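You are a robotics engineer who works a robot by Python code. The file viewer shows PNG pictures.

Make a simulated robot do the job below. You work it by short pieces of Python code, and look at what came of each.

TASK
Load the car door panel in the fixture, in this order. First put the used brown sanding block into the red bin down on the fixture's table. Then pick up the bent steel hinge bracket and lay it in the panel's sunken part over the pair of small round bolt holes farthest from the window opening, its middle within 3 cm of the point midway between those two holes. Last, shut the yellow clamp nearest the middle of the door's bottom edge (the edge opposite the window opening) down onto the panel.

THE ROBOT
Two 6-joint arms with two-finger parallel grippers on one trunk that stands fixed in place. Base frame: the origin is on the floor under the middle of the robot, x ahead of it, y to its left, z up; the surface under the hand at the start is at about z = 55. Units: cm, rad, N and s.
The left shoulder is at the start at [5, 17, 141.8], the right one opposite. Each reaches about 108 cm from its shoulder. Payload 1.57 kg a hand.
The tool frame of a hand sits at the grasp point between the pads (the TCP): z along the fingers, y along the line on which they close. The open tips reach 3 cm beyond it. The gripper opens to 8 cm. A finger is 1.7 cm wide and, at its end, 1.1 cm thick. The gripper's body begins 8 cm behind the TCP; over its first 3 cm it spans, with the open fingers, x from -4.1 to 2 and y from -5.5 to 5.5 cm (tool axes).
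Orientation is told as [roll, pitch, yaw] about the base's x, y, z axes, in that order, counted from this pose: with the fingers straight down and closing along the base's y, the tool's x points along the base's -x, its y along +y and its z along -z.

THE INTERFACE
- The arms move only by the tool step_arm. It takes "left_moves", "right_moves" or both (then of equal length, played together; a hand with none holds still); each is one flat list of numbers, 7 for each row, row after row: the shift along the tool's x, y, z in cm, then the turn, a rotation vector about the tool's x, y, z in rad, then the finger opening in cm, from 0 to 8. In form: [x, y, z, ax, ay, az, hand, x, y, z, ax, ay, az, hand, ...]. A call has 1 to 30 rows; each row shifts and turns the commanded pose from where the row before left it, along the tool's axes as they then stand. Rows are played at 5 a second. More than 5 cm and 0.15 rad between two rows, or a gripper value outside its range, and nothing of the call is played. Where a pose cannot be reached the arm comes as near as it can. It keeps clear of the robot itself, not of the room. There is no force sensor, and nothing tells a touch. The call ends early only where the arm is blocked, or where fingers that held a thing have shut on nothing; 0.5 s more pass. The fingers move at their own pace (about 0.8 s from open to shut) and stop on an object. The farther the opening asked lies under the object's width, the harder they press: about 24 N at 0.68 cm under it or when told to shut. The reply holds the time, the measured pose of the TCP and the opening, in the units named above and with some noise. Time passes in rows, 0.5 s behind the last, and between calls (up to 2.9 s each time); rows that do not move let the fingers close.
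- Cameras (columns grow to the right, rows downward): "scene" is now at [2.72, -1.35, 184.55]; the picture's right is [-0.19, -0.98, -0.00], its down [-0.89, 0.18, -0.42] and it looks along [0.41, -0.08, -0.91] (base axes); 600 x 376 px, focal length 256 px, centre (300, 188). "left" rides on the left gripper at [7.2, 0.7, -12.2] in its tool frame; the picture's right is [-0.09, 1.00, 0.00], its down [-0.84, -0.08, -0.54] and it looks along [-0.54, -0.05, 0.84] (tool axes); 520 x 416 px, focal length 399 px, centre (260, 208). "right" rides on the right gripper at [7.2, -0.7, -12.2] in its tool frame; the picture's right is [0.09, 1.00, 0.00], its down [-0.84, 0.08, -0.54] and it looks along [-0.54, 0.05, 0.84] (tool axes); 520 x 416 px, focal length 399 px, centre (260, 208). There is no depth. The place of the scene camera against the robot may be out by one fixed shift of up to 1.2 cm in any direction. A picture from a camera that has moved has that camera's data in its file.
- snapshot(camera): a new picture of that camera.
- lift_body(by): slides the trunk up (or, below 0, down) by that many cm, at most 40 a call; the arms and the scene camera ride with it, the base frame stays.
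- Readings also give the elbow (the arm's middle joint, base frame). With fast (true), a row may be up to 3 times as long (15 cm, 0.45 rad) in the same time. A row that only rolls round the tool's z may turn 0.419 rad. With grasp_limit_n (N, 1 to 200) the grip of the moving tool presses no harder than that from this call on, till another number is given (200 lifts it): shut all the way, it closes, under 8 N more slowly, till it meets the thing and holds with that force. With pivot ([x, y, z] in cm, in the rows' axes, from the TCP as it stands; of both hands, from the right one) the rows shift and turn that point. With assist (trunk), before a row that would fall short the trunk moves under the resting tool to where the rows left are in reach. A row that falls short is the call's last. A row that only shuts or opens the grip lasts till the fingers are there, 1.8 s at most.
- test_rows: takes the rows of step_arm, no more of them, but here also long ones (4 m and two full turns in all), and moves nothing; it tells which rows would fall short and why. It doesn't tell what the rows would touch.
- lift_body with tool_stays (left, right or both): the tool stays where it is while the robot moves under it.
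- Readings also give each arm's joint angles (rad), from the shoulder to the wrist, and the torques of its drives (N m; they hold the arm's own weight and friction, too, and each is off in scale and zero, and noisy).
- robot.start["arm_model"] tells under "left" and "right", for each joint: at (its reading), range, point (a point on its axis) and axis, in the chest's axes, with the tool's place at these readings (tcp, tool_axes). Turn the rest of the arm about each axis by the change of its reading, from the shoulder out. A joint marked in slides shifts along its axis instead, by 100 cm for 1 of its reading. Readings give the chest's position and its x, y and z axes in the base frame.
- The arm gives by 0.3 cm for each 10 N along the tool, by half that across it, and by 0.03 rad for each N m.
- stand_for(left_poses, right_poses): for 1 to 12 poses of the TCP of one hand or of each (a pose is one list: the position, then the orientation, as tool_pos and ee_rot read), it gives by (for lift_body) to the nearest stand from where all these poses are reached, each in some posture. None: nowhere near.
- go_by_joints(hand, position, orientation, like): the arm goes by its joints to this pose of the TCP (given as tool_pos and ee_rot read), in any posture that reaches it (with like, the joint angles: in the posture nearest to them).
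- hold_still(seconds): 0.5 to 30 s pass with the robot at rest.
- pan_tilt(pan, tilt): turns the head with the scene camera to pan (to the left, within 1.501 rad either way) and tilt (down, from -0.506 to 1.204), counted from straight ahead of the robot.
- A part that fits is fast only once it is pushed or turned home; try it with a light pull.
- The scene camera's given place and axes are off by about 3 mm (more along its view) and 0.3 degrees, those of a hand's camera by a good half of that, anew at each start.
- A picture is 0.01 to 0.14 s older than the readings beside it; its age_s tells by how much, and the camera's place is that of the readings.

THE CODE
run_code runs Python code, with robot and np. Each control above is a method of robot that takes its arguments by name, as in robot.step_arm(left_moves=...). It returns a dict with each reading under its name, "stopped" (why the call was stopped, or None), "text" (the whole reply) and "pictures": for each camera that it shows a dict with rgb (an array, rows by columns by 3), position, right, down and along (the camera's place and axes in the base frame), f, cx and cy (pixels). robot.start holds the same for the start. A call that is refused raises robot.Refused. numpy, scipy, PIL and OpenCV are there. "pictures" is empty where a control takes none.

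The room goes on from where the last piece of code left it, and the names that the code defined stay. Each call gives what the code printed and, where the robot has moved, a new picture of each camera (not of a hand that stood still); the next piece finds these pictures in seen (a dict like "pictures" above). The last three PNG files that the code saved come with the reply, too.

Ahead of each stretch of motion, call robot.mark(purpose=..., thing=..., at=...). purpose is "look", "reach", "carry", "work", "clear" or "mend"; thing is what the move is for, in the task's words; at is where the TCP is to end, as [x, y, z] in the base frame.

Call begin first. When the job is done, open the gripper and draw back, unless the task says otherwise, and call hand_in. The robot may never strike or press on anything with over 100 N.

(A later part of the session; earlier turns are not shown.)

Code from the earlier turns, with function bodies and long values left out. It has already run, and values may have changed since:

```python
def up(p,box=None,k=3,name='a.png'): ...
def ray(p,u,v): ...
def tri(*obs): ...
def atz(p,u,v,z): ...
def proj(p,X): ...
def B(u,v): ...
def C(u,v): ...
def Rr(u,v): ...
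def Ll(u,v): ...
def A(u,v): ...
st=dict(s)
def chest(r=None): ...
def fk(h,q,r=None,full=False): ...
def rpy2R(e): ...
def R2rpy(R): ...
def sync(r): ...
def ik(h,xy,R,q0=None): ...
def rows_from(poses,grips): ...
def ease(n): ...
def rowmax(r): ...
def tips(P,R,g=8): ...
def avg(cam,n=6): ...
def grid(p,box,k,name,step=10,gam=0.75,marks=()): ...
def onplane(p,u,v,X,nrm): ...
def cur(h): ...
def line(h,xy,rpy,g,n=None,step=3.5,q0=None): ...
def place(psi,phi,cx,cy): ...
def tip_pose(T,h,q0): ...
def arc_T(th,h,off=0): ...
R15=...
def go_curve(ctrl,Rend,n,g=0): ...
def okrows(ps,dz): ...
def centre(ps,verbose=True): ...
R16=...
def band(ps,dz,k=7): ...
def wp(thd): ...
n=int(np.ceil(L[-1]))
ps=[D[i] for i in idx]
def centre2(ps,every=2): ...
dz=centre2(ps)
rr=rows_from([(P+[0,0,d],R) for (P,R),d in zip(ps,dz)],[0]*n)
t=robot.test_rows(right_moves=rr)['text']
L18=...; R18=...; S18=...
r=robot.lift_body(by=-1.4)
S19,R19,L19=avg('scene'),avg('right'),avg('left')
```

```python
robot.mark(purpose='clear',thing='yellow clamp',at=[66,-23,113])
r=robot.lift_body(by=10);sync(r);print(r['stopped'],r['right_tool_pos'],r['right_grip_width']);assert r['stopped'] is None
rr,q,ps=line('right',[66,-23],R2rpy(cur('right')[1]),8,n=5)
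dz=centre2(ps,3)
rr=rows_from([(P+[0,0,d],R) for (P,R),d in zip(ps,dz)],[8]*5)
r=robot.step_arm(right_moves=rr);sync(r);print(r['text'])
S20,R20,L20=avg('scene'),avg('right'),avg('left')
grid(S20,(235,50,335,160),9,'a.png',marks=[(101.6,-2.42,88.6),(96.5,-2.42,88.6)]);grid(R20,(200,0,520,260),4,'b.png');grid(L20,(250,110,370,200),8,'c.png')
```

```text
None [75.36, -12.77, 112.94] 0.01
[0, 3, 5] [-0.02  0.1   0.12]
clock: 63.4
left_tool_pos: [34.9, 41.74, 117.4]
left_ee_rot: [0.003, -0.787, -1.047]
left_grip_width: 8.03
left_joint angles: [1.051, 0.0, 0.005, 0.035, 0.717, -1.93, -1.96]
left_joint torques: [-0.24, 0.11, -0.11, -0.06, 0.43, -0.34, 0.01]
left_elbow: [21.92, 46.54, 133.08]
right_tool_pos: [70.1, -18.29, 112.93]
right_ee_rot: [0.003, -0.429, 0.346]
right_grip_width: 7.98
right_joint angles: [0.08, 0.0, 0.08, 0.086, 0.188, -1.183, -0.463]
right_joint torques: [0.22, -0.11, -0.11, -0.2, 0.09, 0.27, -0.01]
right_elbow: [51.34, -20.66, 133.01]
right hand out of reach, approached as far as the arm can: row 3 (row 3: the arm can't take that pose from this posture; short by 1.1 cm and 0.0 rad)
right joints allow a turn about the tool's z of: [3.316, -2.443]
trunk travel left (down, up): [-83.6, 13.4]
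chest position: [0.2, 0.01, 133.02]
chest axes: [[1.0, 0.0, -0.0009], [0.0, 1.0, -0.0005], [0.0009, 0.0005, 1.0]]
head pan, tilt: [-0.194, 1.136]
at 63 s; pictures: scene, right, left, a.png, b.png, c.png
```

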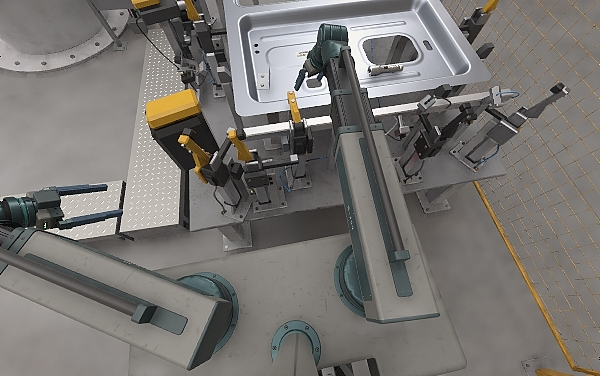

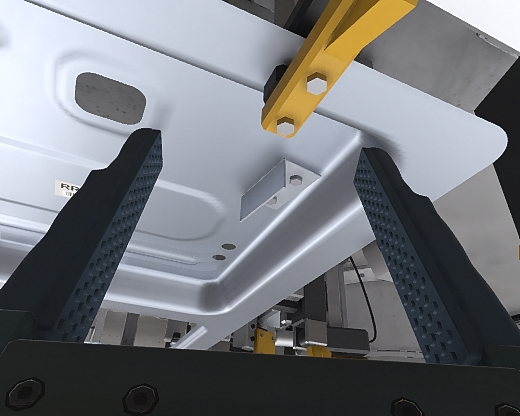

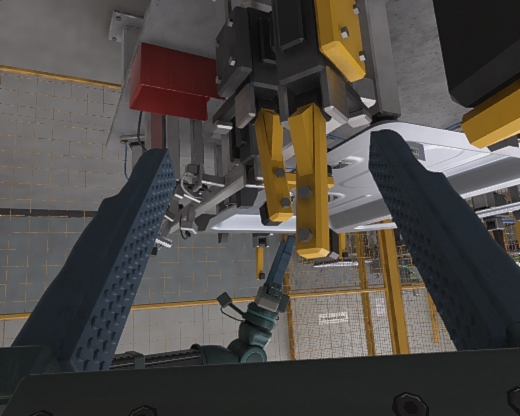

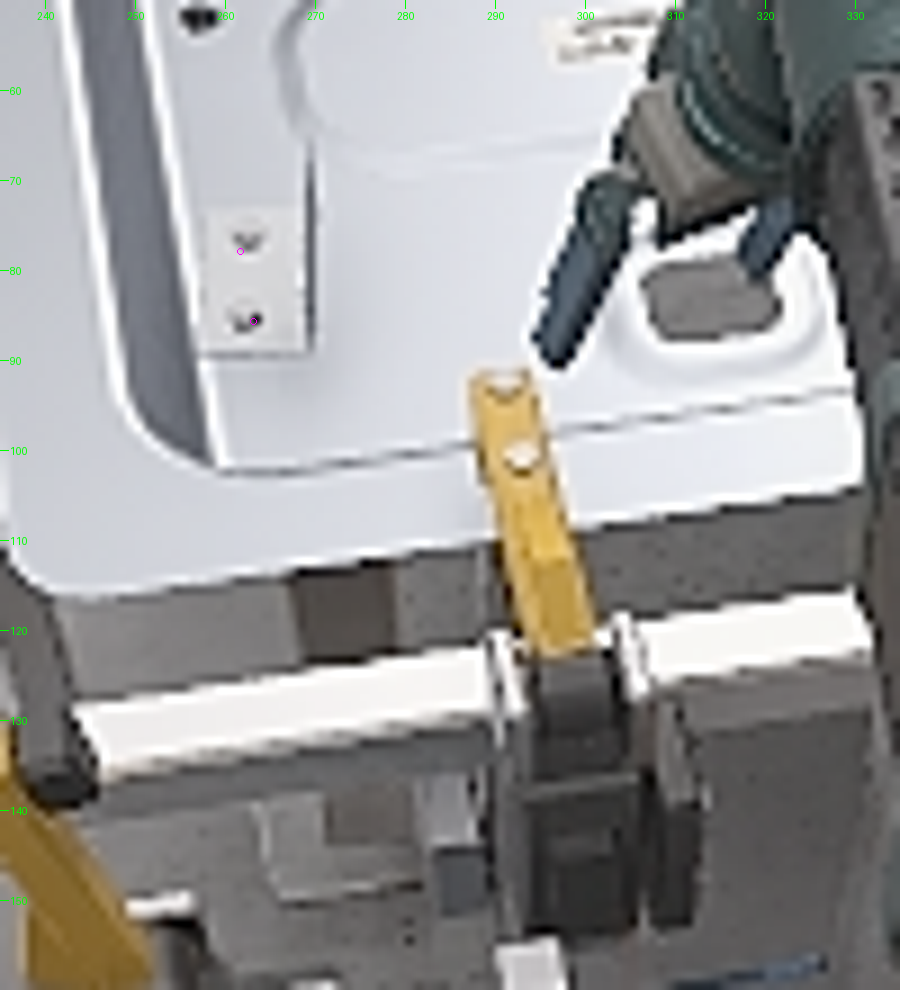

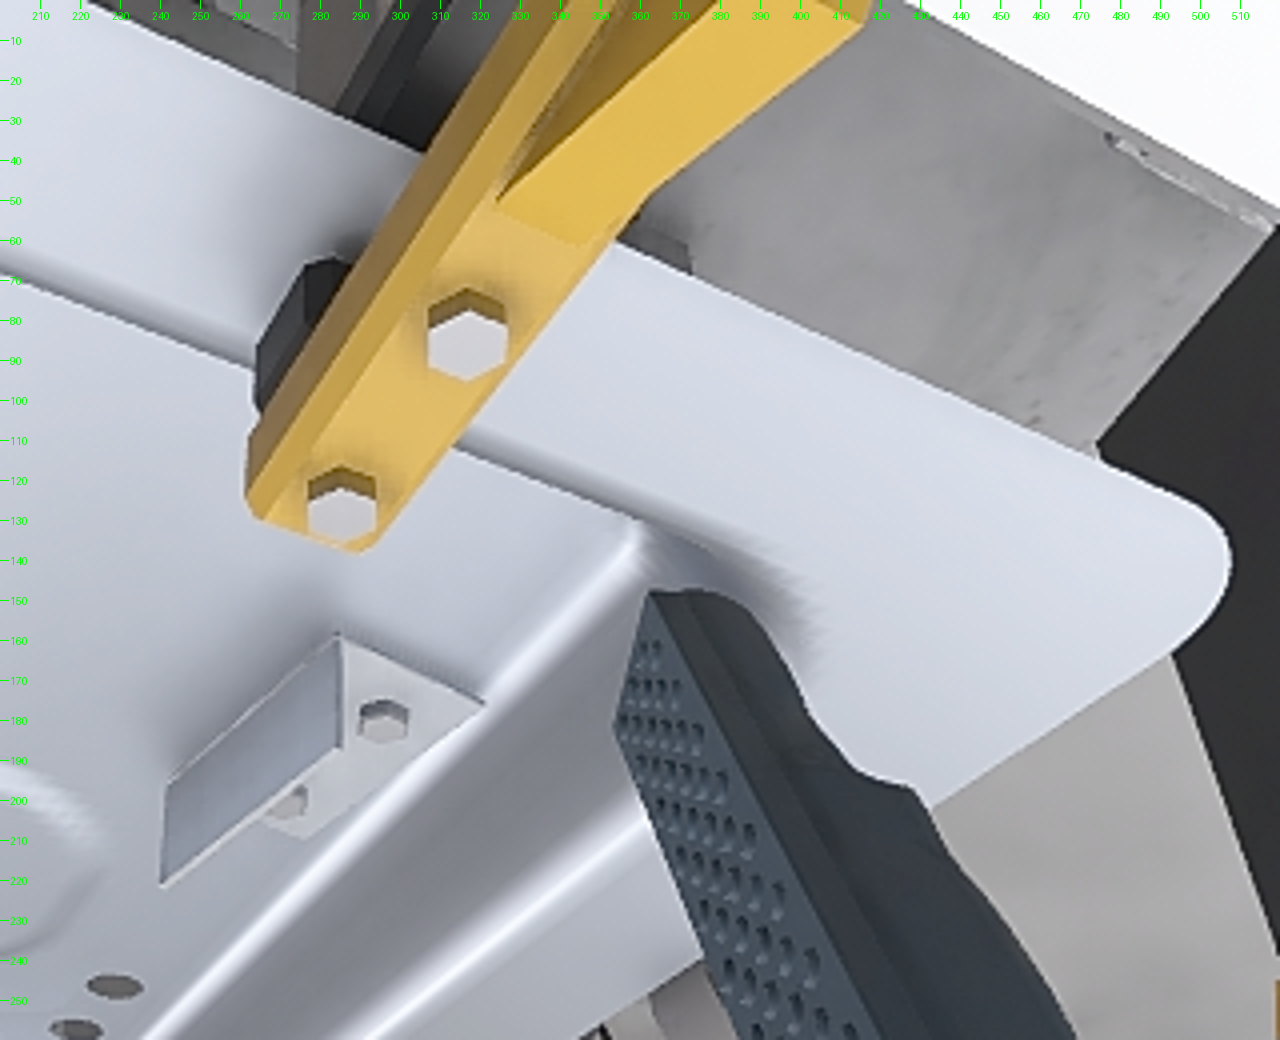

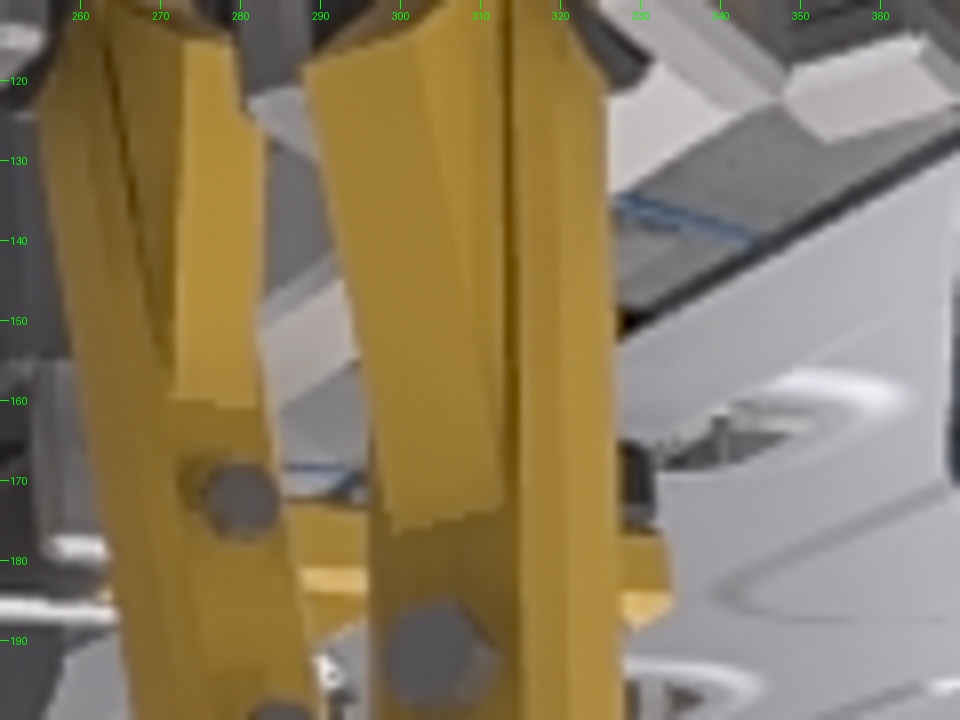

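```python
print('clamp',[onplane(L20,*uv,[0,-11.2,0],[0,1,0]) for uv in [(330,165),(333,176.8),(333,184),(288,173),(288,180.7)]])
c=np.array([atz(S20,*uv,88.95) for uv in [(257,89.3),(269.8,89),(257.7,72.4),(269.8,72)]]);print('bracket',c,c.mean(0),np.linalg.norm(c.mean(0)[:2]-[99.05,-2.42]))
print('torch',atz(S20,369.5,69,90.3),'was',atz(*B(1012,600),90.3))
grid(S20,(170,50,420,210),5,'a.png',marks=[(54.29,10.01,111.38),(50.19,22.36,117.54),(94.3,-52.13,90.31),(76.01,9.65,95.06)])
grid(L20,(110,20,240,140),6,'b.png',marks=[(45.92,-40.51,55.02),(45.7,-39.49,67.5)])
```

```text
clamp [array([ 79.67, -11.2 ,  95.21]), array([ 80.11, -11.2 ,  97.79]), array([ 79.9 , -11.2 ,  99.39]), array([ 69.05, -11.2 ,  97.8 ]), array([ 68.89, -11.2 ,  99.41])]
bracket [[ 94.49   0.63  88.95]
 [ 93.55  -5.12  88.95]
 [105.11  -1.02  88.95]
 [104.27  -6.68  88.95]] [99.355 -3.047 88.95 ] 0.6976971047668146
torch [ 95.62 -52.84  90.3 ] was [ 94.35 -52.15  90.3 ]
at 63 s; pictures: a.png, b.png
```

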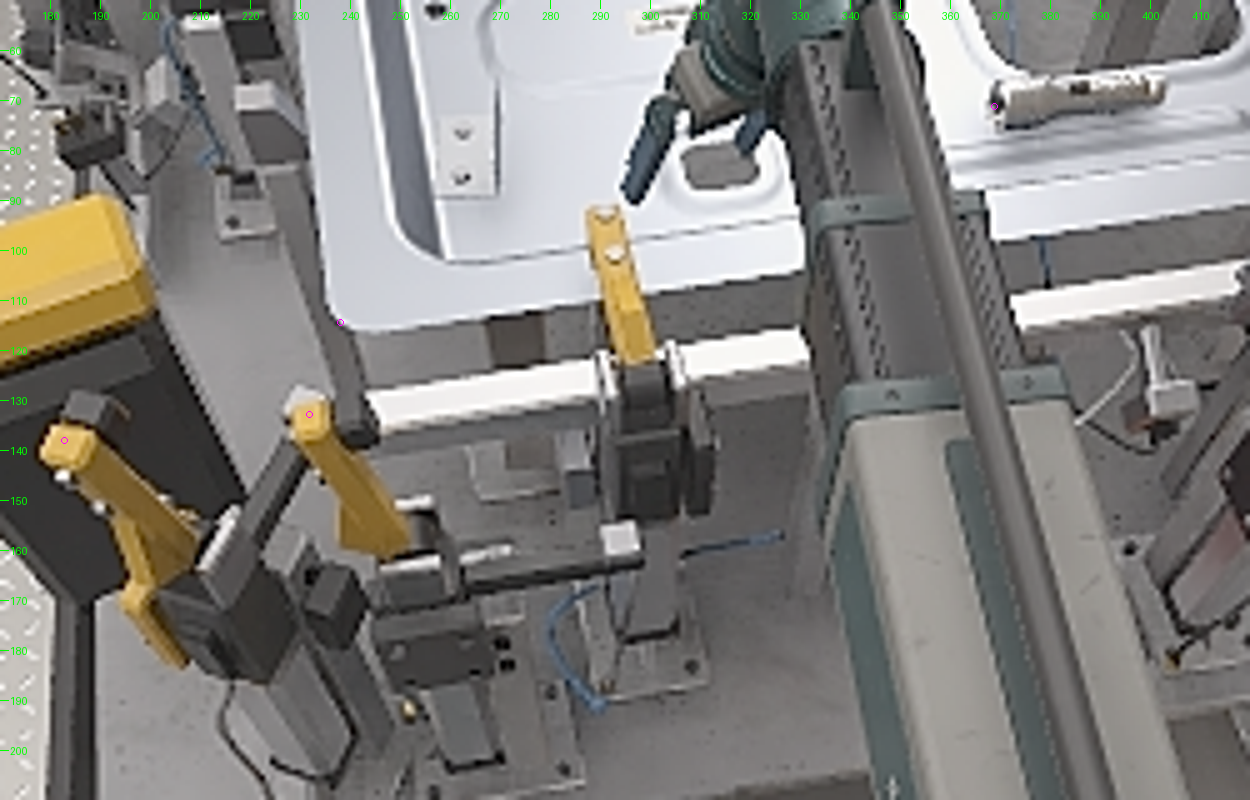

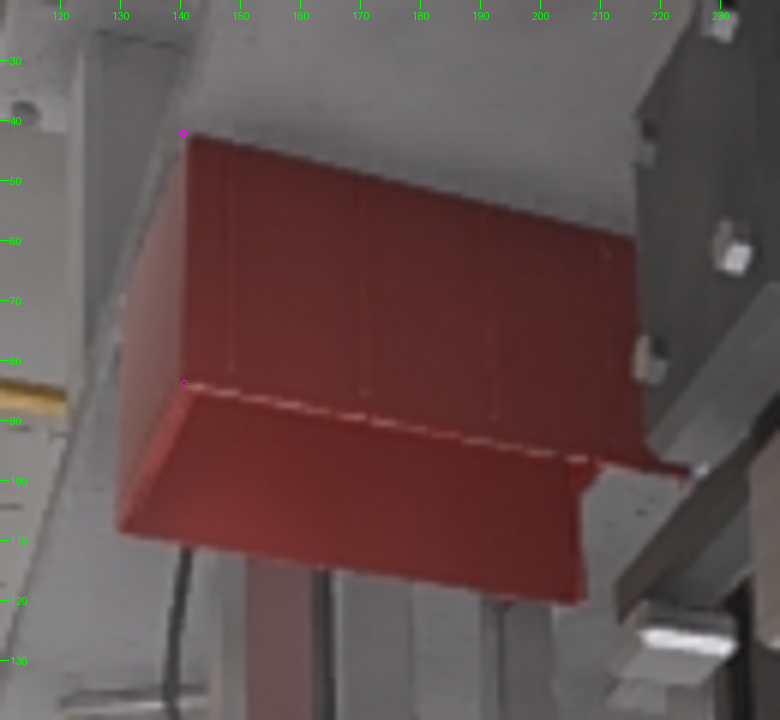

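Request:
hand_in()

```text
Handed in.
```

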